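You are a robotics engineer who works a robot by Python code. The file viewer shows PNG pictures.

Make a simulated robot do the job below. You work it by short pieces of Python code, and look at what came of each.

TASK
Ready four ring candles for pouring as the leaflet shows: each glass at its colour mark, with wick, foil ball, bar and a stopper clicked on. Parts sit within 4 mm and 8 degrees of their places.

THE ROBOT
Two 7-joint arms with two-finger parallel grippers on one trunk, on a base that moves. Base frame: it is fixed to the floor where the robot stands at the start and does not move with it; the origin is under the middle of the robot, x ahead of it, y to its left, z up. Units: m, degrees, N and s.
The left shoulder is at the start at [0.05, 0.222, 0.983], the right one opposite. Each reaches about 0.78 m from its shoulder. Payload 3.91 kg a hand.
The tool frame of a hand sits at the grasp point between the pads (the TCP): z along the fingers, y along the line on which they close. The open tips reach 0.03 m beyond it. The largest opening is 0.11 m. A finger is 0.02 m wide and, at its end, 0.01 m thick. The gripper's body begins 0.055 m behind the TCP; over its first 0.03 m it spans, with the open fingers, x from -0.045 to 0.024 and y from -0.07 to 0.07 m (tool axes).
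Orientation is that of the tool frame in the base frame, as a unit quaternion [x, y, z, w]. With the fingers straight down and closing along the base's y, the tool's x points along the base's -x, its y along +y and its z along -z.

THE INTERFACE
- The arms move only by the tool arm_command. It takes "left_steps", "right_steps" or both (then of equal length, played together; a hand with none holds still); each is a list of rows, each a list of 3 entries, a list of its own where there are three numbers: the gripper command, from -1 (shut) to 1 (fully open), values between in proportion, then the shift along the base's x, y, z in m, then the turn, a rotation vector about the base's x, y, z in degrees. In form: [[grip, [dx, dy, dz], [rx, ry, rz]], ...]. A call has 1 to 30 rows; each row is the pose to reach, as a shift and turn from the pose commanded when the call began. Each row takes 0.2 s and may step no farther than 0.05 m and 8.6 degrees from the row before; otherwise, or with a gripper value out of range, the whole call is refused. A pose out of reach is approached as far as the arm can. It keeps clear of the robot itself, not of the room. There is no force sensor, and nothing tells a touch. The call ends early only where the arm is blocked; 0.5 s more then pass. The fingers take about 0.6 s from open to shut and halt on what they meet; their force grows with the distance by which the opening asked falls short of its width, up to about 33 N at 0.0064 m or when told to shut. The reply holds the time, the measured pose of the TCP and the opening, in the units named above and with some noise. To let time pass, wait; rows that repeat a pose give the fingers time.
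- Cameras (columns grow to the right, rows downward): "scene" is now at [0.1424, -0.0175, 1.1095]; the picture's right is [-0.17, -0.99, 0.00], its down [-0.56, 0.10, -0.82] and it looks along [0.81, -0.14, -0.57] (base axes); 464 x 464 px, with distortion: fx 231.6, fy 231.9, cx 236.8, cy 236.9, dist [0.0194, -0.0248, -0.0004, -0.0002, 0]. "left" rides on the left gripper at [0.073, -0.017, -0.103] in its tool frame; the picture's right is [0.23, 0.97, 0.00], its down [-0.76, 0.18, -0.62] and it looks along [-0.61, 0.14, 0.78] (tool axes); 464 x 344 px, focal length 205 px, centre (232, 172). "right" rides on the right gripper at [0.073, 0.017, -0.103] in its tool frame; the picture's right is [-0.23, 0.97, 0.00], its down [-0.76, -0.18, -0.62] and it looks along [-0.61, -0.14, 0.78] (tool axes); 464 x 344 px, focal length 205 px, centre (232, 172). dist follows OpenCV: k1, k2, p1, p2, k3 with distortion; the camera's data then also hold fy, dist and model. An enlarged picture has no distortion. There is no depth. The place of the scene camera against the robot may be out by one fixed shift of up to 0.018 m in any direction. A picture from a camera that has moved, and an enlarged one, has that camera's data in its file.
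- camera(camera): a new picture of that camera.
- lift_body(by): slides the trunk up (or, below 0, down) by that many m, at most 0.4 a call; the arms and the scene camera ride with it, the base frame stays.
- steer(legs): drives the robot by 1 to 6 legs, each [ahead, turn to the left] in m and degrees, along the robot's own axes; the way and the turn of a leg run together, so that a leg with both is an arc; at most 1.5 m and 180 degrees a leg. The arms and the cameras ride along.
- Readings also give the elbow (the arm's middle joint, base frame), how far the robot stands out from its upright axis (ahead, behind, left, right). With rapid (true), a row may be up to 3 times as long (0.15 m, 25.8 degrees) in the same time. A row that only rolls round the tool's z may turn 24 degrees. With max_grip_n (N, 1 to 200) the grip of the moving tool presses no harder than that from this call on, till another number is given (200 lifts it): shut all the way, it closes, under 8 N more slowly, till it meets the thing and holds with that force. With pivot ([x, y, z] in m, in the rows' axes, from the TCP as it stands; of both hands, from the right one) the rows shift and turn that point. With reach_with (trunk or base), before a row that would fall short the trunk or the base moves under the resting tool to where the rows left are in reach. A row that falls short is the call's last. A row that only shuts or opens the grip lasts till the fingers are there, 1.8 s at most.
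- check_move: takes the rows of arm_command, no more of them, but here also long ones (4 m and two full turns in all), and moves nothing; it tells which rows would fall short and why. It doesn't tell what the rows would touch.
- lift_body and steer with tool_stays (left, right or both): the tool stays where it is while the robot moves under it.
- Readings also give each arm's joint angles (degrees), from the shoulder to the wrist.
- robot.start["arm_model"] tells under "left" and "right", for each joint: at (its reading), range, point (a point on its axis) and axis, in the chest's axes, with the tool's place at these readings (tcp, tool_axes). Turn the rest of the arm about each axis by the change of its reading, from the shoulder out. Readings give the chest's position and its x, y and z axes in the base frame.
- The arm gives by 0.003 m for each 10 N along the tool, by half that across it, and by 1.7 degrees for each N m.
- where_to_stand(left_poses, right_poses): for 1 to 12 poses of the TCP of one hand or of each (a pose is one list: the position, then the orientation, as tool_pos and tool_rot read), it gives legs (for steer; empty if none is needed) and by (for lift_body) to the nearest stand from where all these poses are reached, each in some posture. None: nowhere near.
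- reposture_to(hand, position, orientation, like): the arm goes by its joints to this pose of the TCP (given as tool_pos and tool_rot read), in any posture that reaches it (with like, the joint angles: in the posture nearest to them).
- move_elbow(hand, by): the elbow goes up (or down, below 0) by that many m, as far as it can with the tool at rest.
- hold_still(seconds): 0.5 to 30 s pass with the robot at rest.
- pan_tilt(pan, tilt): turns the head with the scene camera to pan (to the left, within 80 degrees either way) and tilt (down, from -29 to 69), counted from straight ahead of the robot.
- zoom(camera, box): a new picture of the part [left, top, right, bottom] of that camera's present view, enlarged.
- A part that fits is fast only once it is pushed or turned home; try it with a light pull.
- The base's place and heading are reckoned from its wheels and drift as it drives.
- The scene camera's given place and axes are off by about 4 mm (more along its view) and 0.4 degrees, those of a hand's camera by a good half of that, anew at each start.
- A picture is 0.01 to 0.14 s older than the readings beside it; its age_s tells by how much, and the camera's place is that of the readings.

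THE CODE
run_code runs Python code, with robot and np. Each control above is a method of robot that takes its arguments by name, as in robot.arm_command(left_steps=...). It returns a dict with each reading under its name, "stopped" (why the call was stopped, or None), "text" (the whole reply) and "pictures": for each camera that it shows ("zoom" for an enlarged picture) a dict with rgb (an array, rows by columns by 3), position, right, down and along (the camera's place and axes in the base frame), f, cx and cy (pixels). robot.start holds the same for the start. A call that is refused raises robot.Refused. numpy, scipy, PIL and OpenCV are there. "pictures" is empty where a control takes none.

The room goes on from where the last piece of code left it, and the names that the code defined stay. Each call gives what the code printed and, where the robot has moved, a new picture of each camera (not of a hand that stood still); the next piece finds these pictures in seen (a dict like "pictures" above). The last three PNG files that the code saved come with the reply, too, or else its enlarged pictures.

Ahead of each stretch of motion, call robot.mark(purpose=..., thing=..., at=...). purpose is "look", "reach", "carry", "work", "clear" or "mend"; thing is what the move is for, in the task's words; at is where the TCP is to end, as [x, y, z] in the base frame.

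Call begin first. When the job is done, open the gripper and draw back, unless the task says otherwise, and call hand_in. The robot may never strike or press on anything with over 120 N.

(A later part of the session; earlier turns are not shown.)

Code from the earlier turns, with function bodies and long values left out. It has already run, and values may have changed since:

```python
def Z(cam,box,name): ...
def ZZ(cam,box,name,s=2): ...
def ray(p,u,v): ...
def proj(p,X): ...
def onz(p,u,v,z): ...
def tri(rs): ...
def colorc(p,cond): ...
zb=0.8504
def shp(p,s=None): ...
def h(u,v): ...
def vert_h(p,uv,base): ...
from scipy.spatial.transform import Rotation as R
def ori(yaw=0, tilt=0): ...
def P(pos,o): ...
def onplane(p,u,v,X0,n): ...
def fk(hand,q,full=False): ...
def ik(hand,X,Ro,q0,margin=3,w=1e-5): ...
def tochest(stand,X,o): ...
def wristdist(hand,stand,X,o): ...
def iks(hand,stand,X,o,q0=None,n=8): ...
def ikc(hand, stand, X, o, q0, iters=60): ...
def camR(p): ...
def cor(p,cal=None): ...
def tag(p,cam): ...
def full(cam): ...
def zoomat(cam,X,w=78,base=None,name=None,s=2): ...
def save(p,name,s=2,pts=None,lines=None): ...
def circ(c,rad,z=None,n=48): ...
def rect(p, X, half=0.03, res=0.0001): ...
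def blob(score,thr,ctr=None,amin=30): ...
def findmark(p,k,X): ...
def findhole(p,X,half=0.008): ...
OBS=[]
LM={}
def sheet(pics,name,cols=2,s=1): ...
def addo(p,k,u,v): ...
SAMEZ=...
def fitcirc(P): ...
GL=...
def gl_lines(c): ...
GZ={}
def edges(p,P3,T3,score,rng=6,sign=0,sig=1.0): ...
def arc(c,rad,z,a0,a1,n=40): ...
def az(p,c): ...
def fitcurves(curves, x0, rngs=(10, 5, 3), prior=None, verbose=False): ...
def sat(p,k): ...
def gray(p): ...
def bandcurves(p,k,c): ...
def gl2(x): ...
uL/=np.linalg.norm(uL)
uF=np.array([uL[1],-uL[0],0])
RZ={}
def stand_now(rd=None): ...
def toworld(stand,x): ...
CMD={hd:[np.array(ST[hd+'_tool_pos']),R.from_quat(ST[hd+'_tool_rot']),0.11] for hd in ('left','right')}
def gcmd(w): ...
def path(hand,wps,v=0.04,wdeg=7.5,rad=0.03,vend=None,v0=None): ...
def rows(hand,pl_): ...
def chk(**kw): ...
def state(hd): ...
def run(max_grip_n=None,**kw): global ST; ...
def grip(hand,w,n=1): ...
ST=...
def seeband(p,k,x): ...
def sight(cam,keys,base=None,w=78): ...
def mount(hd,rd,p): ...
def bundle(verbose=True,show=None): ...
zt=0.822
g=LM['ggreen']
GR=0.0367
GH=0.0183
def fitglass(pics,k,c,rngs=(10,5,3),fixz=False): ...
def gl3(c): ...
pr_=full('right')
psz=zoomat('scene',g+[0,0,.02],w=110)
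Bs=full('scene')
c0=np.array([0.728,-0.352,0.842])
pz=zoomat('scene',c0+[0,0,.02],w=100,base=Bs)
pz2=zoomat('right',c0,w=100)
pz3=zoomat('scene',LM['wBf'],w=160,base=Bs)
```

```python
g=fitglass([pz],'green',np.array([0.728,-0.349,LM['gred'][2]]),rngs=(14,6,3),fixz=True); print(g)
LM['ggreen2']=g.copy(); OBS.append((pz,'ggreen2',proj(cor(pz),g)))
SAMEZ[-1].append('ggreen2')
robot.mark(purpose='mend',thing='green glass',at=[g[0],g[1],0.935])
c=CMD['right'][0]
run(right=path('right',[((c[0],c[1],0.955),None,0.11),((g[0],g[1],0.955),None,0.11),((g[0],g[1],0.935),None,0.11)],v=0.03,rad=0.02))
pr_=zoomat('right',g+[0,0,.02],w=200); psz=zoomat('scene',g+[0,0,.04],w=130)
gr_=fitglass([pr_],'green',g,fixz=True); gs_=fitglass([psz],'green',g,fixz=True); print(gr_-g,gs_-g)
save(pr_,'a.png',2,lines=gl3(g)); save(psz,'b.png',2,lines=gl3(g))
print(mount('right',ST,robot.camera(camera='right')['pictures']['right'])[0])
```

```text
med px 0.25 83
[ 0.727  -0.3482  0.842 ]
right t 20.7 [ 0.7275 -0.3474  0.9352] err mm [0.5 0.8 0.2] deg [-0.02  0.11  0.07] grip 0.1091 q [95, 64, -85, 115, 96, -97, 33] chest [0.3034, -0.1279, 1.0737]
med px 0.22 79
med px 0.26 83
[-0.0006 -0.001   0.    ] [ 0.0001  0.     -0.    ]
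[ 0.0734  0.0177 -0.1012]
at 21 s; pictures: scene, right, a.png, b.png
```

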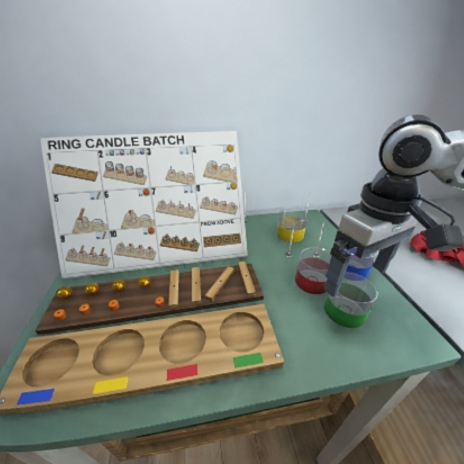

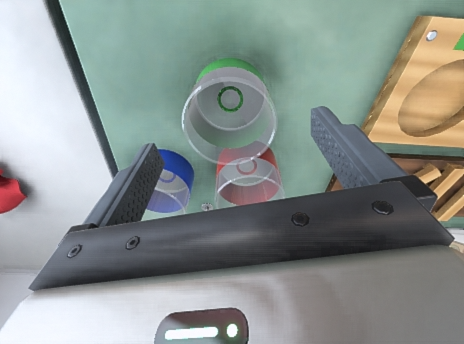

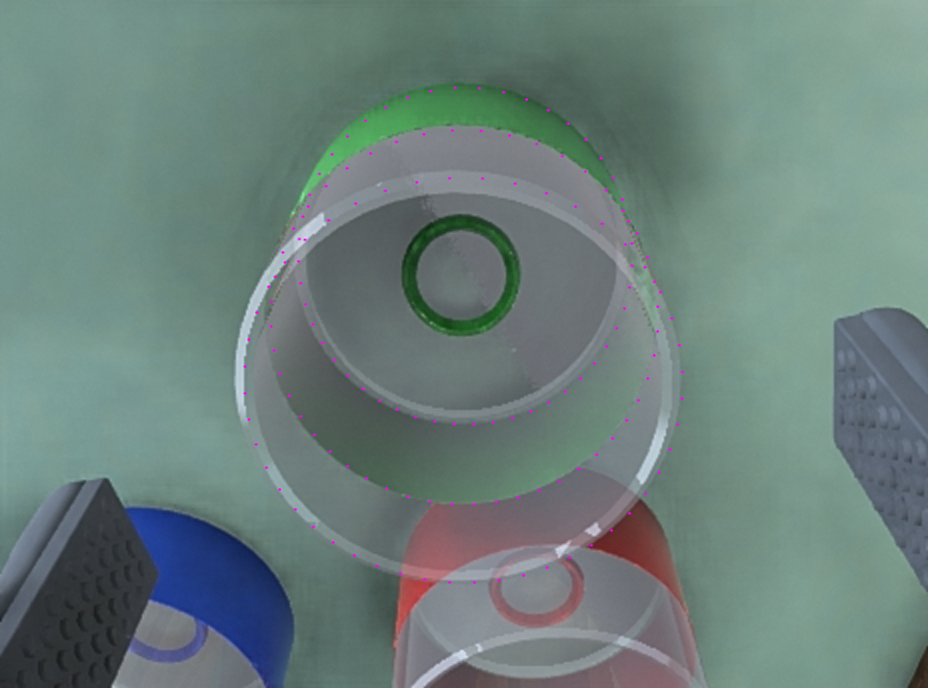

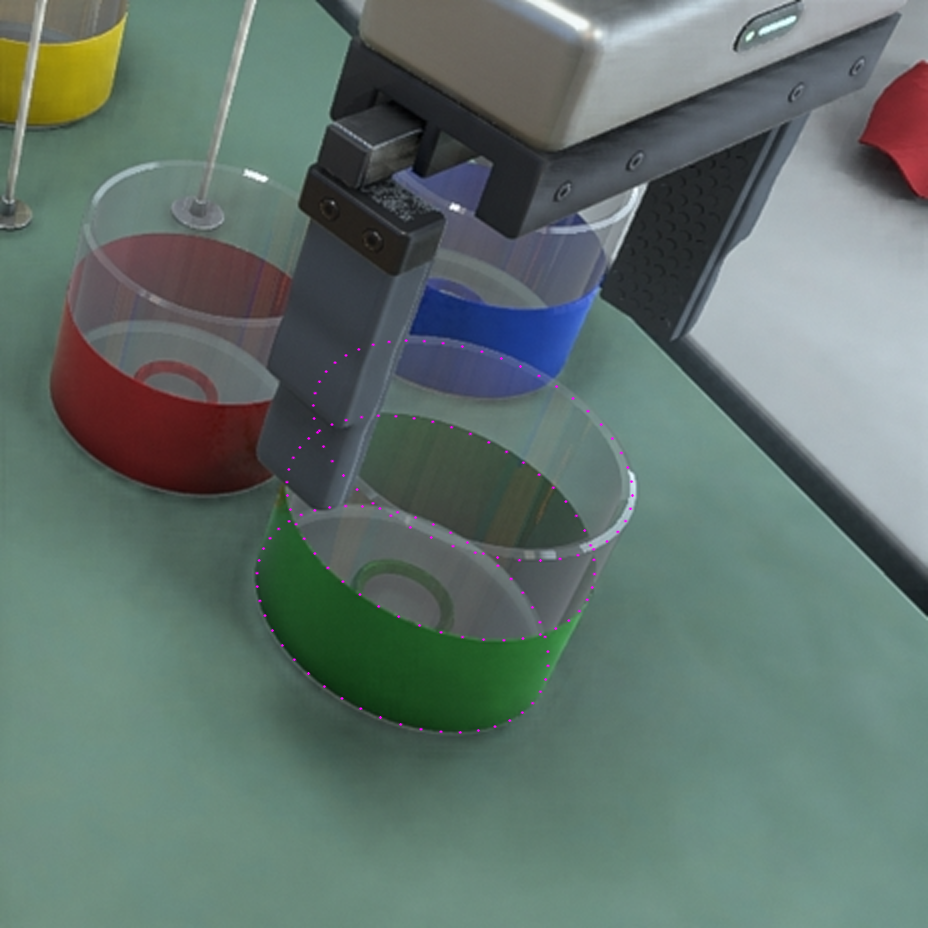

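```python
OBS.append((pr_,'ggreen2',proj(cor(pr_),gr_)))
def toolpose(hd): return np.array(ST[hd+'_tool_pos']),R.from_quat(ST[hd+'_tool_rot'])
def fpts(hd,w=None):
    p,o=toolpose(hd); w=ST[hd+'_grip_width'] if w is None else w
    return p+o.apply([[sx*0.01,sy*(w/2+t),0.03] for sx in(-1,1) for sy in(-1,1) for t in (0,0.009)])
save(psz,'c.png',2,pts=fpts('right'))
robot.mark(purpose='reach',thing='green glass',at=[g[0],g[1],zt+0.057])
run(right=path('right',[((g[0],g[1],zt+0.057),None,0.11)],v=0.018))
pr_=zoomat('right',g+[0,0,.02],w=260); gr_=fitglass([pr_],'green',g,fixz=True); print(gr_-g)
if np.linalg.norm(gr_-g)<0.004:
    OBS.append((pr_,'ggreen2',proj(cor(pr_),gr_)))
    run(right=grip('right',0.0),max_grip_n=20)
pr_=zoomat('right',g+[0,0,.02],w=260); psz=zoomat('scene',g+[0,0,.04],w=130)
print(fitglass([pr_],'green',g,fixz=True)-g,fitglass([psz],'green',g,fixz=True)-g)
save(pr_,'a.png',2,lines=gl3(g),pts=fpts('right')); save(psz,'b.png',2,lines=gl3(g),pts=fpts('right'))
```

```text
right t 22.2 [ 0.7279 -0.3493  0.8792] err mm [ 0.9 -1.1  0.2] deg [0.   0.   0.07] grip 0.1091 q [88, 64, -88, 116, 89, -90, 33] chest [0.3034, -0.1278, 1.0737]
med px 0.22 77
[-0.0012 -0.0011  0.    ]
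right t 23.9 [ 0.7279 -0.3495  0.879 ] err mm [ 0.9 -1.3  0. ] deg [0.   0.   0.07] grip 0.0738 q [88, 64, -88, 116, 89, -90, 33] chest [0.3034, -0.1278, 1.0737]
med px 0.23 79
med px 0.23 68
[-0.0015 -0.0003  0.    ] [-0.0002  0.0006 -0.    ]
at 24 s; pictures: scene, right, c.png, a.png, b.png
```

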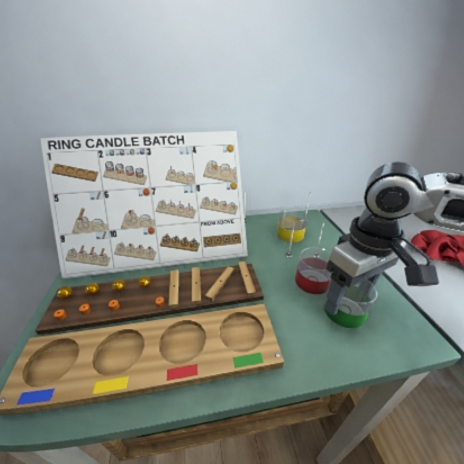

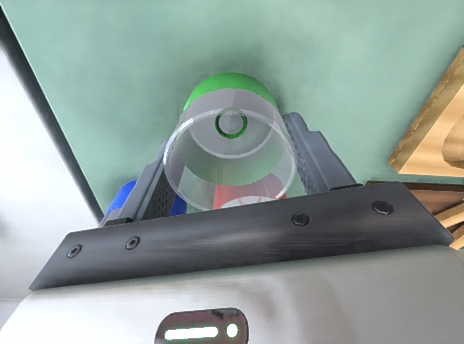

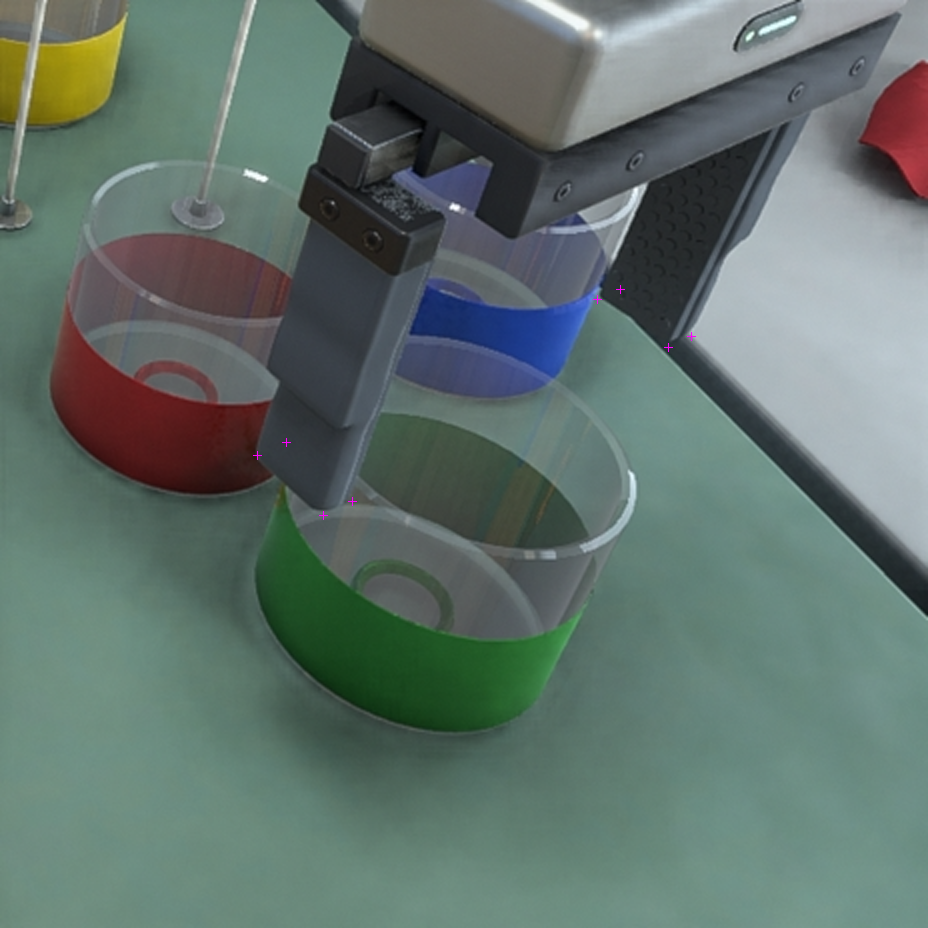

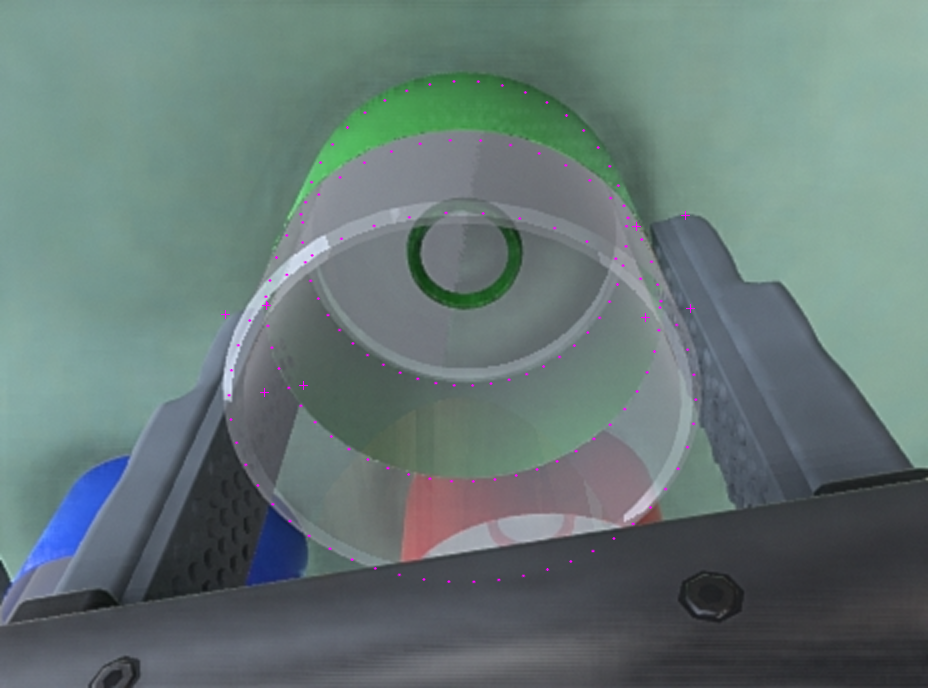

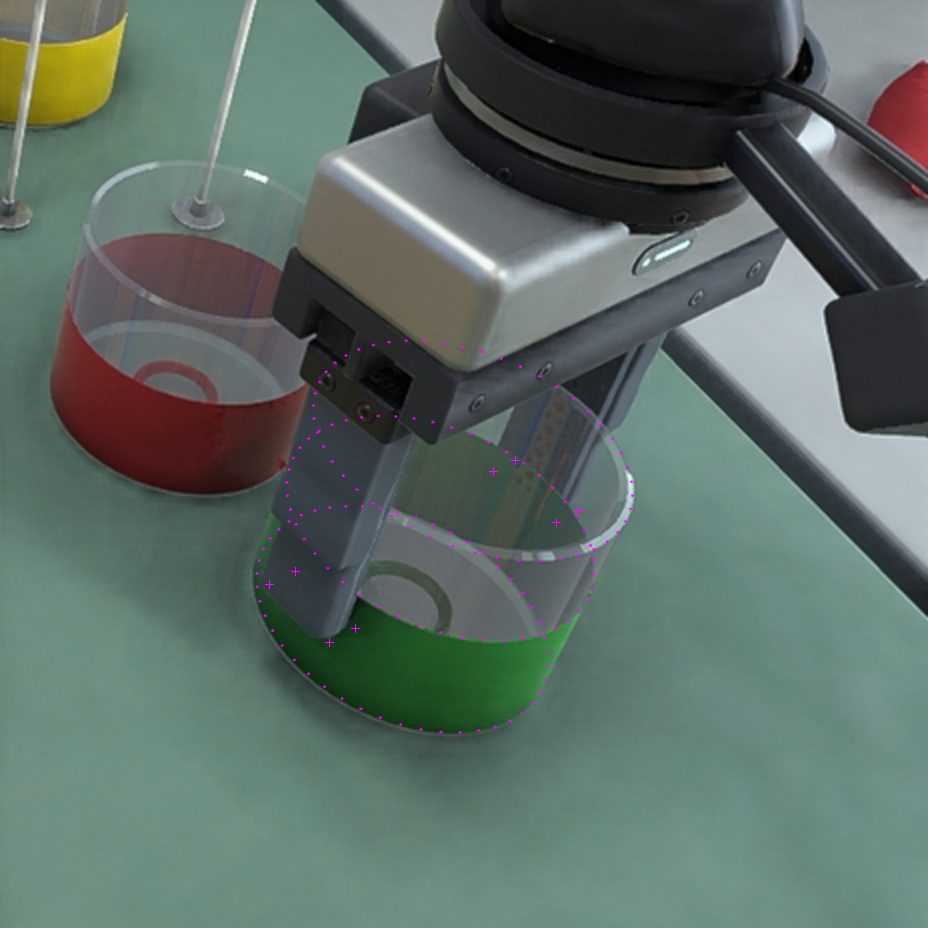

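```python
g_held=fitglass([psz],'green',g,fixz=True)
def refit_board():
    global uL,uF,RC,RR,zb
    uL=(LM['blue']-LM['green']); uL[2]=0; pitch=np.linalg.norm(uL)/3; uL/=np.linalg.norm(uL); uF=np.array([uL[1],-uL[0],0])
    RC={}
    for k in ('blue','yel','red','green'):
        c=LM[k]+uF*0.0508
        cs=[(RZ[k,cam],lambda x:arc(x,x[2],x[3],0,355,72),gray(RZ[k,cam]),+1) for cam in ('left','scene','right') if (k,cam) in RZ]
        x=fitcurves(cs,[c[0],c[1],0.0375,c[2]],rngs=(6,3)); print(k,x,(x[:2]-LM[k][:2])@uF[:2],(x[:2]-LM[k][:2])@uL[:2])
        RC[k]=LM[k]+uF*0.0508-uL*0.0001; RC[k][2]-=0.0002
    print('pitch',pitch,'yaw',np.degrees(np.arctan2(uF[1],uF[0])))
refit_board(); RR=0.0375
YB=float(np.degrees(np.arctan2(uF[1],uF[0])))
def inhand(hd,X): return CMD[hd][1].inv().apply(np.array(X)-CMD[hd][0])
off=inhand('right',g_held); print('in hand',off)
ZG0=LM['gred'][2]   # band middle when the glass stands on the table
o=ori(53,0); T=RC['green'].copy(); T[2]=ZG0+0.016+0.005
tcp=T-o.apply(off); c=CMD['right'][0]
pl_=path('right',[((c[0]-0.004,c[1],0.925),None),((tcp[0],tcp[1],0.93),o),(tcp,o)],v=0.035,rad=0.03,vend=0.006)
chk(right=pl_)
robot.mark(purpose='carry',thing='green glass',at=list(map(float,tcp)))
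run(right=pl_)
pr_=zoomat('right',T,w=240); psz=zoomat('scene',T,w=110)
save(pr_,'a.png',2,lines=gl3(T)+[circ(RC['green'],RR)]); save(psz,'b.png',2,lines=gl3(T)+[circ(RC['green'],RR)])
```

```text
med px 0.23 68
blue [0.6422 0.1421 0.0376 0.8376] 0.051012489123008646 -9.332666135040706e-05
yel [0.6556 0.0447 0.0375 0.8392] 0.05048297269113127 -0.0003744806537306605
red [ 0.6694 -0.052   0.0376  0.839 ] 0.0504016399323208 -2.271555574229574e-05
green [ 0.6831 -0.1489  0.0376  0.839 ] 0.05039135247651608 0.0002695496908493751
pitch 0.09807030203507305 yaw 8.119537892992852
in hand [-0.0001  0.0006  0.037 ]
every row is in reach
right t 26.5 [ 0.6838 -0.1487  0.8995] err mm [-0.2  0.9 -0.5] deg [ 0.15 -0.05  0.23] grip 0.0738 q [91, 30, -88, 112, 92, -92, 37] chest [0.3035, -0.1278, 1.0736]
at 27 s; pictures: scene, right, a.png, b.png
```

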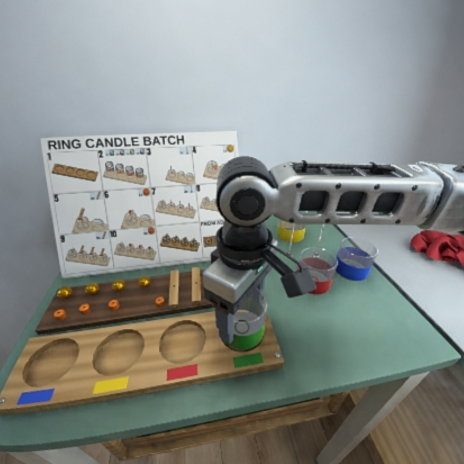

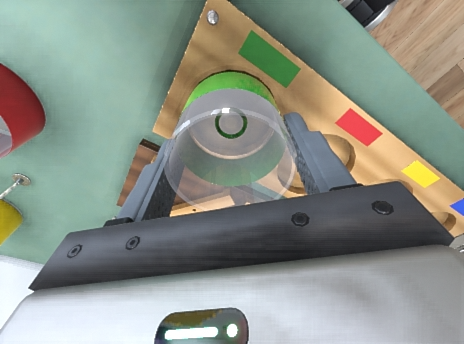

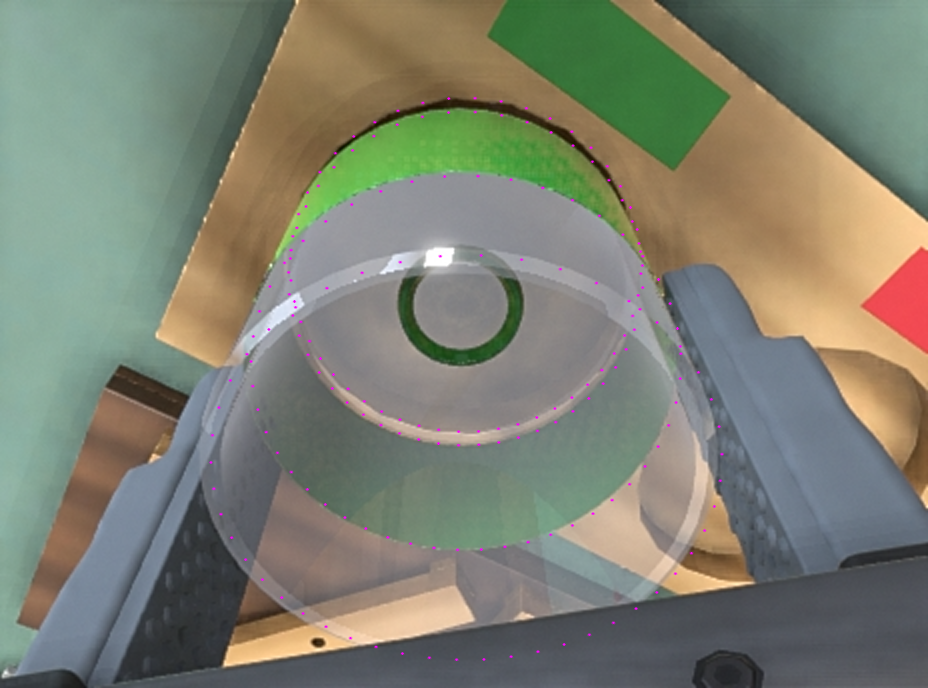

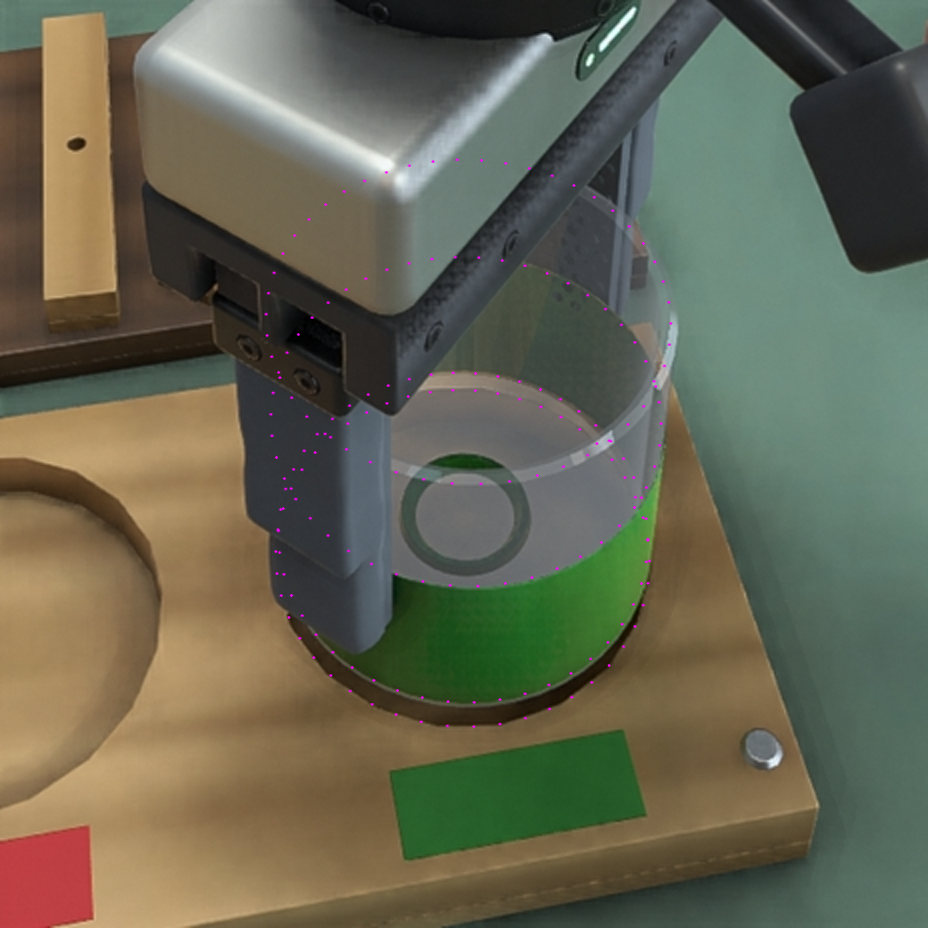

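```python
def shifted(p,d):
    q=dict(p); q['p0']=p['p0']+np.array([d[0],d[1],d[2] if len(d)>2 else 0]); return cor(q)
def regmark(p,k,pz=None):
    Xf,sz=findmark(pz or p,k,LM[k]); d=(LM[k]-Xf); print(p['cam'],'mark off',(d*1000).round(1),round(sz)); return d
def recess_off(p,k,span=50):
    c=RC[k]; a=az(p,c); f=p['rgb'].astype(float)
    x=fitcurves([(p,lambda y:arc(y,RR,c[2],a-span,a+span),f[...,0],+1)],c[:2],rngs=(6,4,3)); d=np.r_[c[:2]-x,0]; print(p['cam'],'recess off',(d*1000).round(1)); return d
def hover_glass(k,T,ws=110,wr=240):
    pr_=zoomat('right',T,w=wr); psz=zoomat('scene',T,w=ws)
    zr=zoomat('right',LM[k],w=110); zs=zoomat('scene',LM[k],w=78)
    d1=regmark(zr,k); d2=regmark(zs,k); e1=recess_off(pr_,k); e2=recess_off(psz,k)
    out=[]
    for a,b in ((d1,d2),(e1,e2)):
        x=fitglass([shifted(pr_,a),shifted(psz,b)],k,T,rngs=(8,4,3)); print('glass - target mm',((x-T)*1000).round(1)); out.append(x)
    for p,b in ((pr_,d1),(psz,d2)): print(p['cam'],'alone',((fitglass([shifted(p,b)],k,out[0],rngs=(4,3),fixz=True)-T)*1000).round(1))
    save(shifted(pr_,d1),'a.png',2,lines=gl3(out[0])+[circ(RC[k],RR)]); save(shifted(psz,d2),'b.png',2,lines=gl3(out[0])+[circ(RC[k],RR)])
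    return out,zr
out,zr=hover_glass('green',T)
```

```text
right mark off [-0.6  0.1 -0. ] 668
scene mark off [-0. -0. -0.] 678
right recess off [-0.7  0.3  0. ]
scene recess off [-0.1 -0.2  0. ]
med px 0.64 133
glass - target mm [-0.9 -1.   0.9]
med px 0.59 133
glass - target mm [-1.  -0.9  1.1]
med px 0.67 74
right alone [-0.7 -1.2  0.9]
med px 0.52 64
scene alone [-0.9 -0.7  0.9]
at 27 s; pictures: a.png, b.png
```

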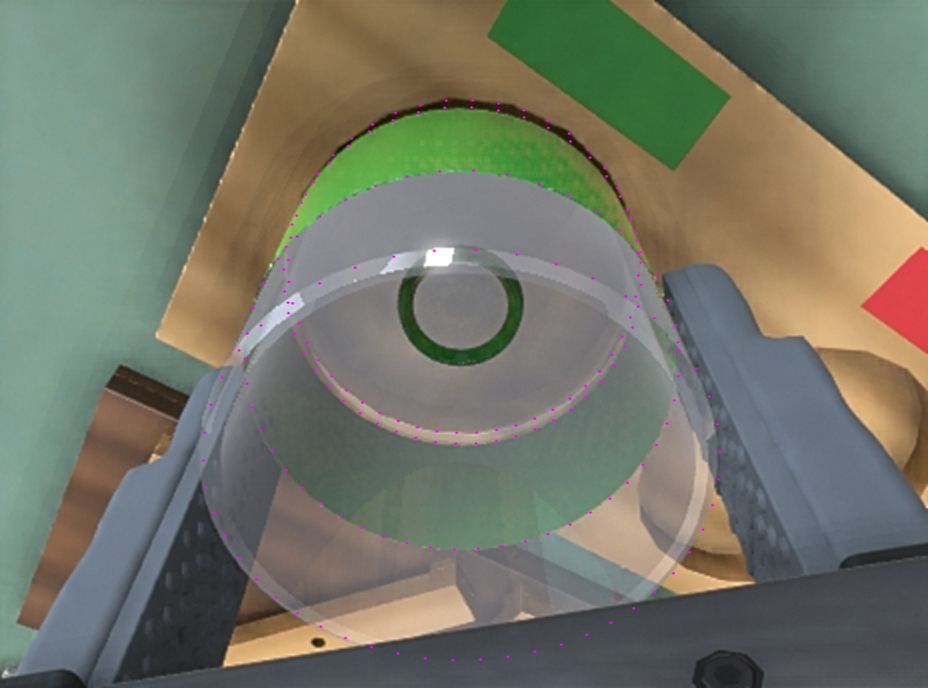

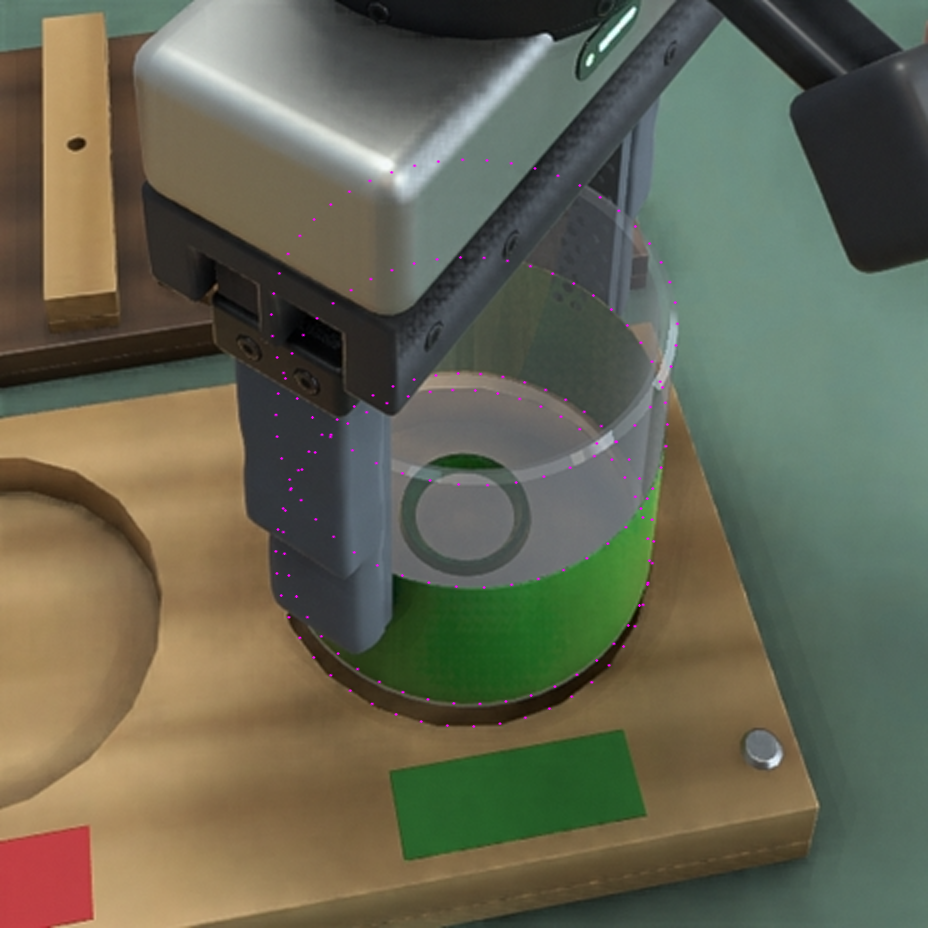

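```python
for k in GL:
    c=LM['g'+k]
    cs=bandcurves(GZ[k,'right'],k,c)+bandcurves(GZ[k,'scene'],k,c)
    x=fitcurves(cs,[c[0],c[1],0.0367,c[2]-GH,c[2]+GH],rngs=(6,3,2)); print(k,x,(x[4]-x[3])/2)
# free fit on the held glass, close up
pr_=zoomat('right',T,w=200); psz=zoomat('scene',T,w=100)
d1=regmark(zr,'green'); prs=shifted(pr_,d1)
cs=bandcurves(prs,'green',T)+[(psz,lambda x:arc(x,x[2],x[3],160,255),sat(psz,'green'),-1),(psz,lambda x:arc(x,x[2],x[4],160,255),sat(psz,'green'),1)]
cs+=[(p,lambda x:arc(x,x[5],x[6],0,350,60),sat(p,'green'),-1) for p in (prs,psz)]
x=fitcurves(cs,[T[0],T[1],0.0367,T[2]-GH,T[2]+GH,0.0132,T[2]-0.014],rngs=(6,3,2),verbose=True); print(x,(x[:2]-T[:2])*1000,(x[3]+x[4])/2-T[2],(x[4]-x[3])/2)
zz=zoomat('scene',T-[0,0,.014],w=78); save(zz,'a.png',2,lines=[circ(x,x[5],x[6])])
zz=zoomat('right',T-[0,0,.014],w=78); save(shifted(zz,d1),'b.png',2,lines=[circ(x,x[5],x[6])])
```

```text
green [ 0.6832 -0.4343  0.0368  0.8253  0.8615] 0.018100658222511612
red [ 0.805  -0.3105  0.0369  0.825   0.8613] 0.018170328437633276
blue [ 0.8399 -0.4109  0.0369  0.8251  0.8615] 0.018215215562626008
yel [ 0.9877 -0.3044  0.0367  0.8248  0.8613] 0.018232496703661227
right mark off [-0.6  0.1 -0. ] 668
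med px 0.45 218
[ 0.6835 -0.1498  0.0372  0.8457  0.8817  0.0125  0.8494] [-0.0722 -0.5957] 0.0006941466335601554 0.017978218481845665
at 27 s; pictures: a.png, b.png
```

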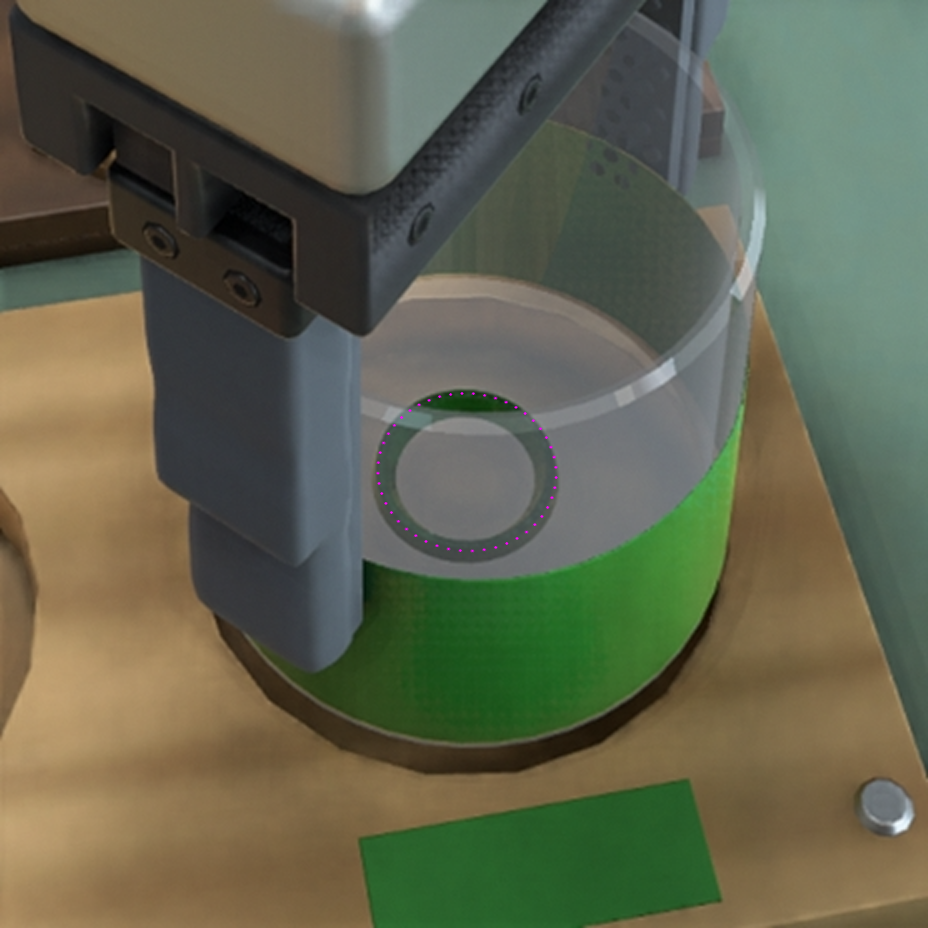

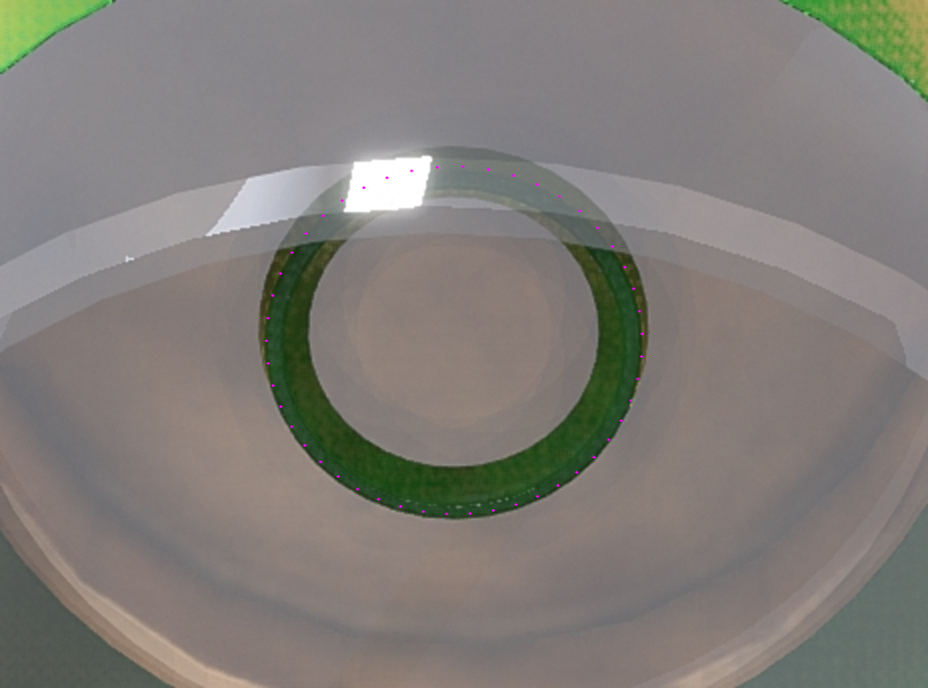

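```python
GR=0.0371; GH=0.018
def lin(hand,d,n,w=None):
    p,o,g_=CMD[hand]; return [(p+np.array(d)*(i+1)/n,o,g_ if w is None else w) for i in range(n)]
def insert(hand,dxy,dz,n=5):
    p,o,g_=CMD[hand]
    return [(p+[dxy[0],dxy[1],dz*f],o,g_) for f in np.interp(np.arange(1,n+1),[0,1,2,n],[0,.08,.25,1])]
run(right=insert('right',(0.0002,0.0006),-0.0175))
T2=RC['green'].copy(); T2[2]=ZG0+0.004
out,zr=hover_glass('green',T2)
```

```text
right t 27.8 [ 0.6861 -0.1486  0.8857] err mm [1.9 0.4 3.2] deg [-0.1  -0.05  0.08] grip 0.0738 q [89, 29, -89, 112, 90, -91, 37] chest [0.3031, -0.1278, 1.0738]
right mark off [-0.5 -0.4 -0. ] 687
scene mark off [-0.1 -0.  -0. ] 677
right recess off [-0.6  0.3  0. ]
scene recess off [-0.1  0.1  0. ]
med px 0.3 101
glass - target mm [1.3 0.3 1.2]
med px 0.45 97
glass - target mm [1.3 1.  1.1]
med px 0.24 57
right alone [1.3 0.3 1.2]
med px 0.21 46
scene alone [1.3 0.5 1.2]
at 28 s; pictures: scene, right, a.png, b.png
```

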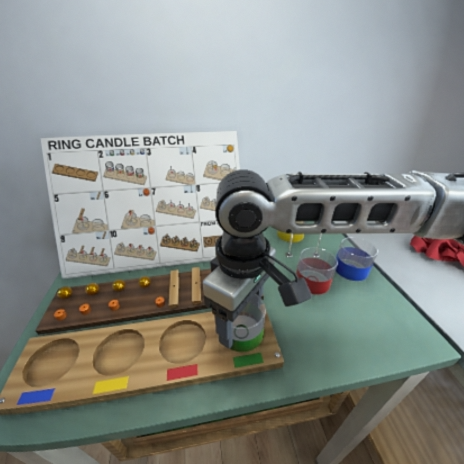

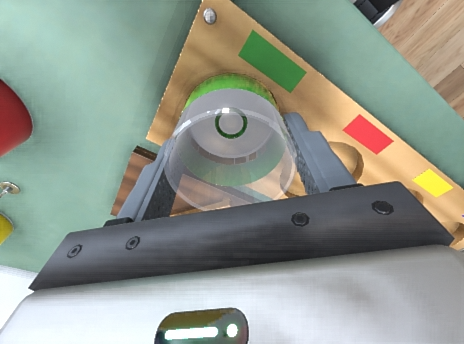

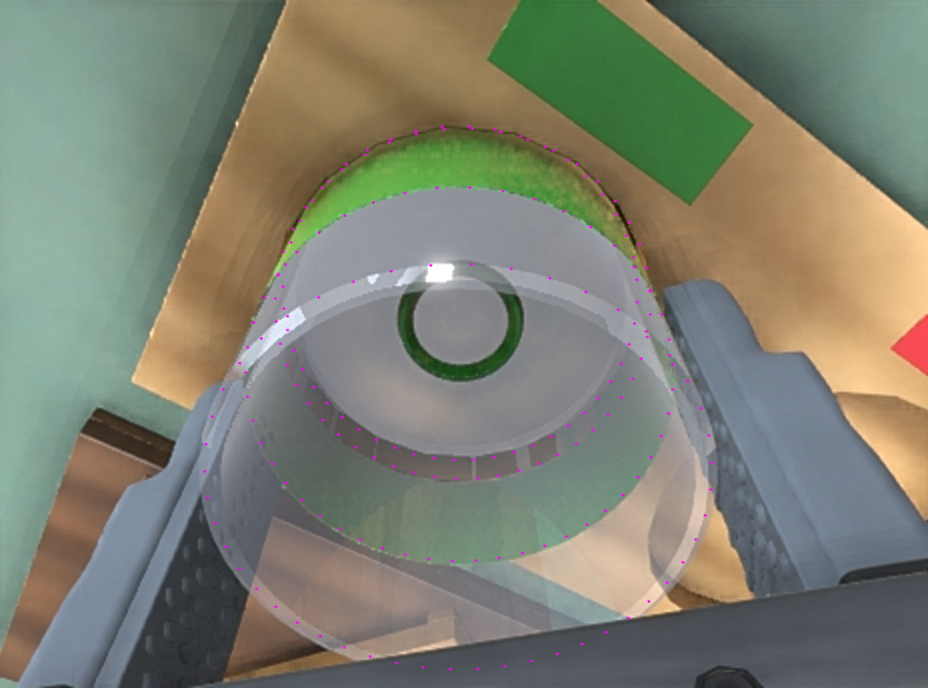

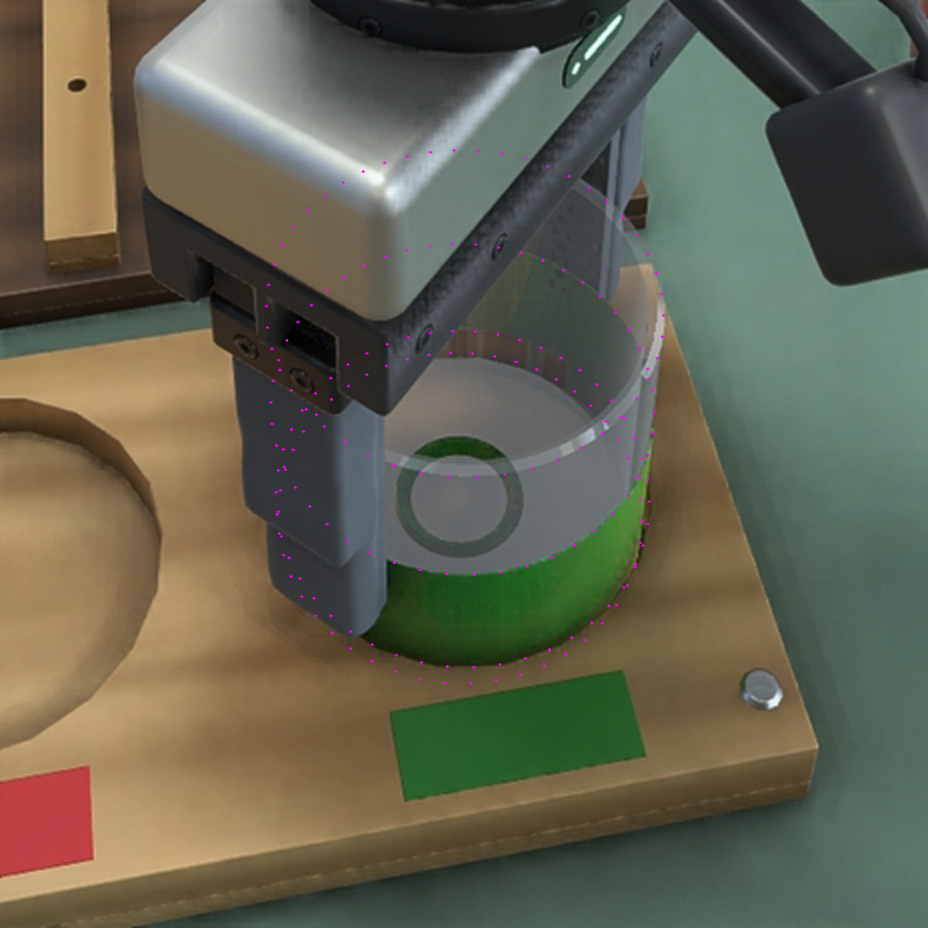

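```python
OBS.append((zr,'green',proj(cor(zr),findmark(zr,'green',LM['green'])[0])))
g=LM['gred'].copy(); c=CMD['right'][0]
robot.mark(purpose='clear',thing='green glass',at=[c[0],c[1],0.95])
run(right=grip('right',0.096,2))
robot.mark(purpose='reach',thing='red glass',at=[g[0],g[1],0.935])
o=ori(58,0)
run(right=path('right',[((c[0],c[1],0.965),None,0.096),((g[0],g[1],0.965),o,0.10),((g[0],g[1],0.935),o,0.10)],v=0.035,rad=0.025,v0=0.01))
def look_glass(k,g,w=200):
    pr_=zoomat('right',g+[0,0,.02],w=w); psz=zoomat('scene',g+[0,0,.03],w=110)
    gr_=fitglass([pr_],k,g,fixz=True); gs_=fitglass([psz],k,g,fixz=True); print('hand',((gr_-g)*1000).round(1),'scene',((gs_-g)*1000).round(1))
    save(pr_,'a.png',2,lines=gl3(g)); save(psz,'b.png',2,lines=gl3(g)); return gr_,gs_,pr_,psz
gr_,gs_,pr_,psz=look_glass('red',g)
pz=zoomat('scene',T2,w=100); x=fitglass([pz],'green',T2+[0,0,.001],fixz=True); print('green seated',(x-T2)*1000); save(pz,'c.png',2,lines=gl3(x))
```

```text
right t 28.6 [ 0.6849 -0.1481  0.8824] err mm [ 0.7  0.9 -0.1] deg [-0.15  0.05  0.08] grip 0.096 q [89, 29, -89, 112, 90, -91, 37] chest [0.3034, -0.1278, 1.0736]
right t 31.3 [ 0.8075 -0.3107  0.9359] err mm [1.5 0.2 0.9] deg [ 0.04  0.16 -0.1 ] grip 0.1 q [92, 49, -84, 94, 92, -98, -6] chest [0.3033, -0.1287, 1.0753]
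med px 0.25 77
med px 0.25 83
hand [ 0.3 -0.8  0. ] scene [ 0.5 -0.1  0. ]
med px 0.27 57
green seated [1.6851 0.5789 1.    ]
at 31 s; pictures: scene, right, a.png, b.png, c.png
```

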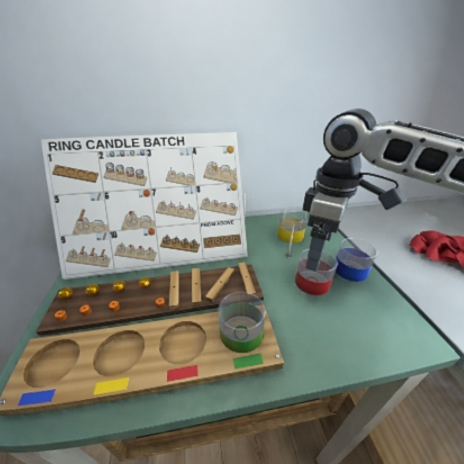

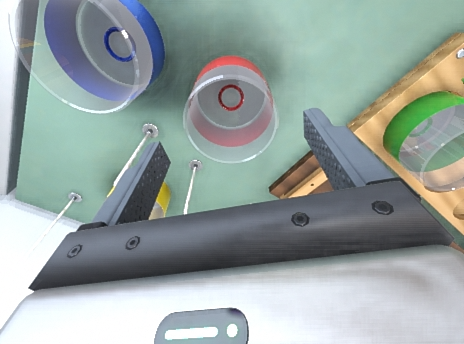

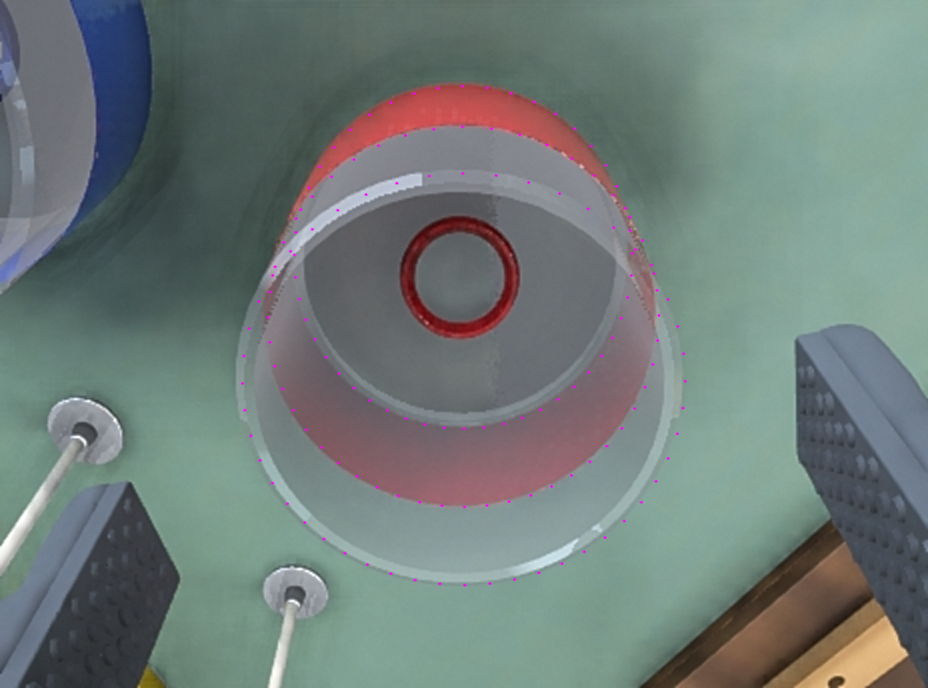

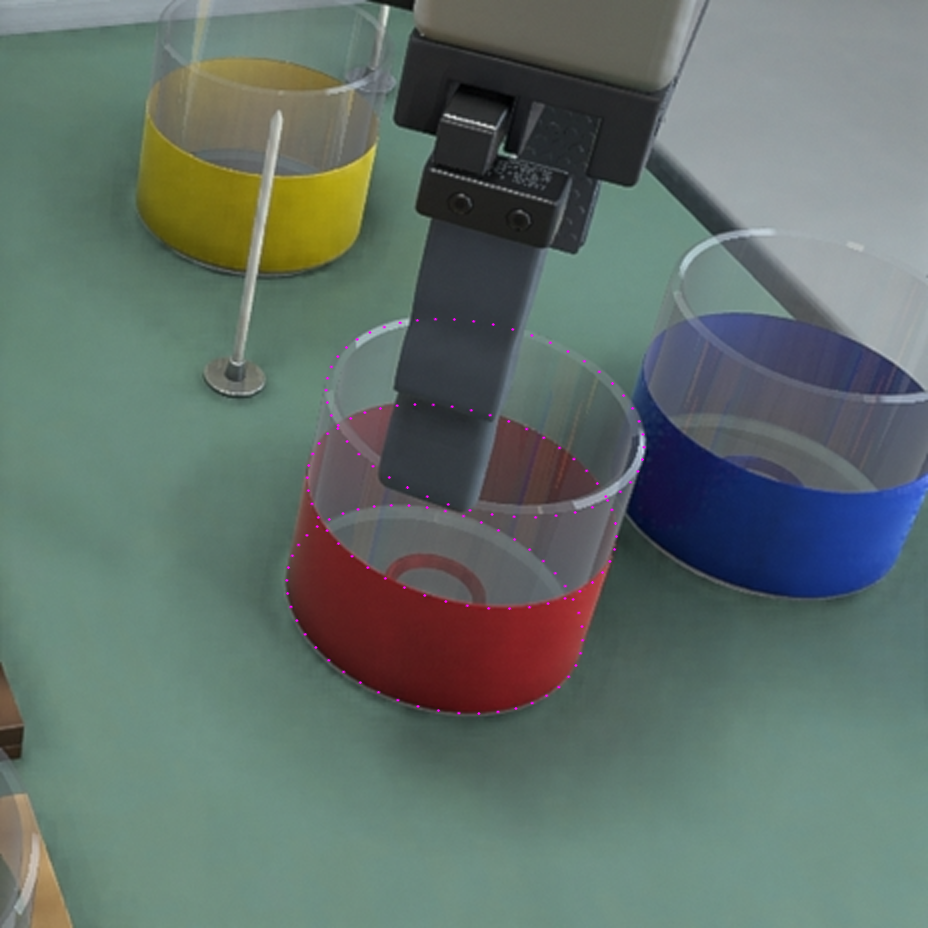

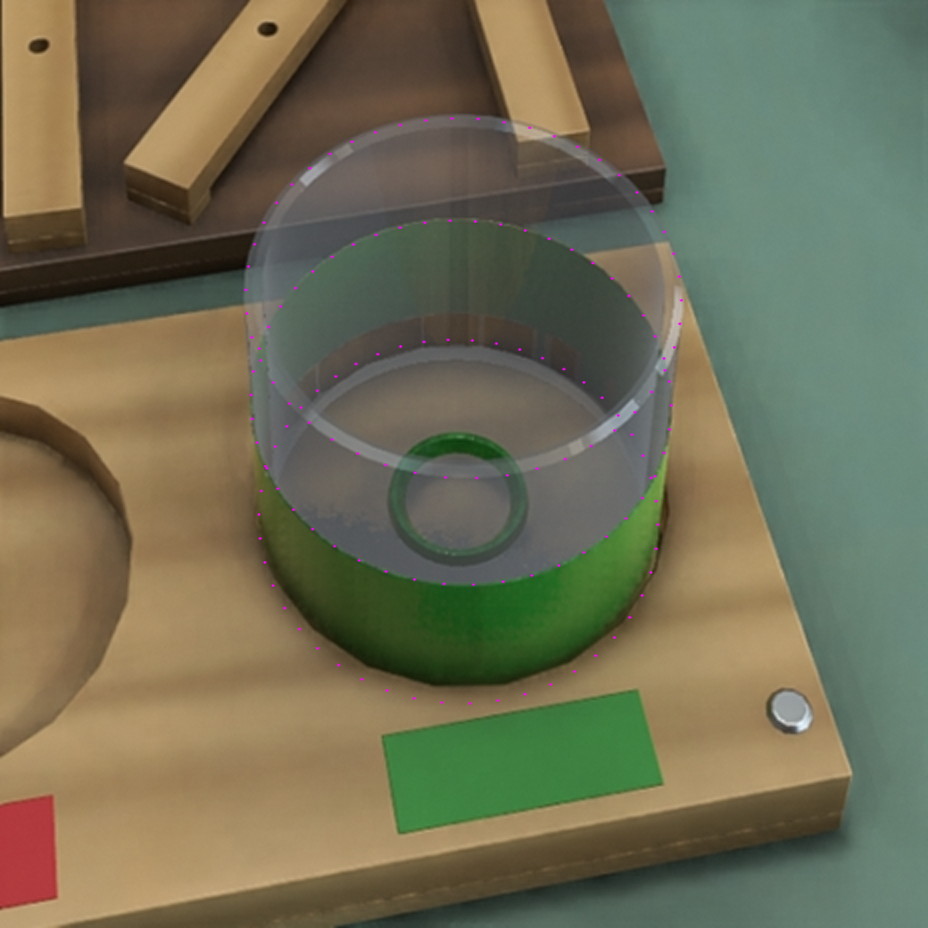

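```python
OBS.append((pr_,'gred',proj(cor(pr_),gr_)))
zs=zoomat('scene',LM['green']); ds=regmark(zs,'green'); pzs=shifted(pz,ds)
prz=zoomat('right',T2,w=130); 
def fitseat(pics,k,c,rngs=(6,3,2),fixz=False,far=True):
    cs=[]
    for p in pics:
        a=az(p,c); sc=sat(p,k)
        cs+=[(p,lambda y,a=a:arc(y,GR,y[2]+GH,a-65,a+65),sc,+1)]
        if far: cs+=[(p,lambda y,a=a:arc(y,GR,y[2]+GH,a+130,a+230),sc,-1)]
    return fitcurves(cs,c,rngs=rngs,verbose=True,prior=[1,1,1e-5] if fixz else None)
x=fitseat([pzs,prz],'green',T2+[0,0,.002],far=False); print((x-T2)*1000)
x2=fitseat([pzs],'green',T2+[0,0,.002]); print((x2-T2)*1000)
save(pzs,'a.png',2,lines=gl3(x)+[circ(RC['green'],RR)]); save(prz,'b.png',2,lines=gl3(x)+[circ(RC['green'],RR)])
for k in ('red','yel'):
    pe=zoomat('scene',RC[k]); pe=shifted(pe,regmark(zoomat('scene',LM[k]),k)); a=az(pe,RC[k])
    print('depth',RC[k][2]-fitcurves([(pe,lambda y:arc(RC[k],RR,y[0],a+140,a+220),gray(pe),-1)],[RC[k][2]-0.012],rngs=(6,3)))
```

```text
scene mark off [-0. -0. -0.] 679
med px 0.25 76
[0.9268 0.3461 1.9909]
med px 0.25 80
[1.1537 0.6412 1.9326]
scene mark off [-0.  -0.1 -0. ] 708
depth [0.0119]
scene mark off [-0.  -0.1  0. ] 712
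depth [0.0119]
at 31 s; pictures: a.png, b.png
```

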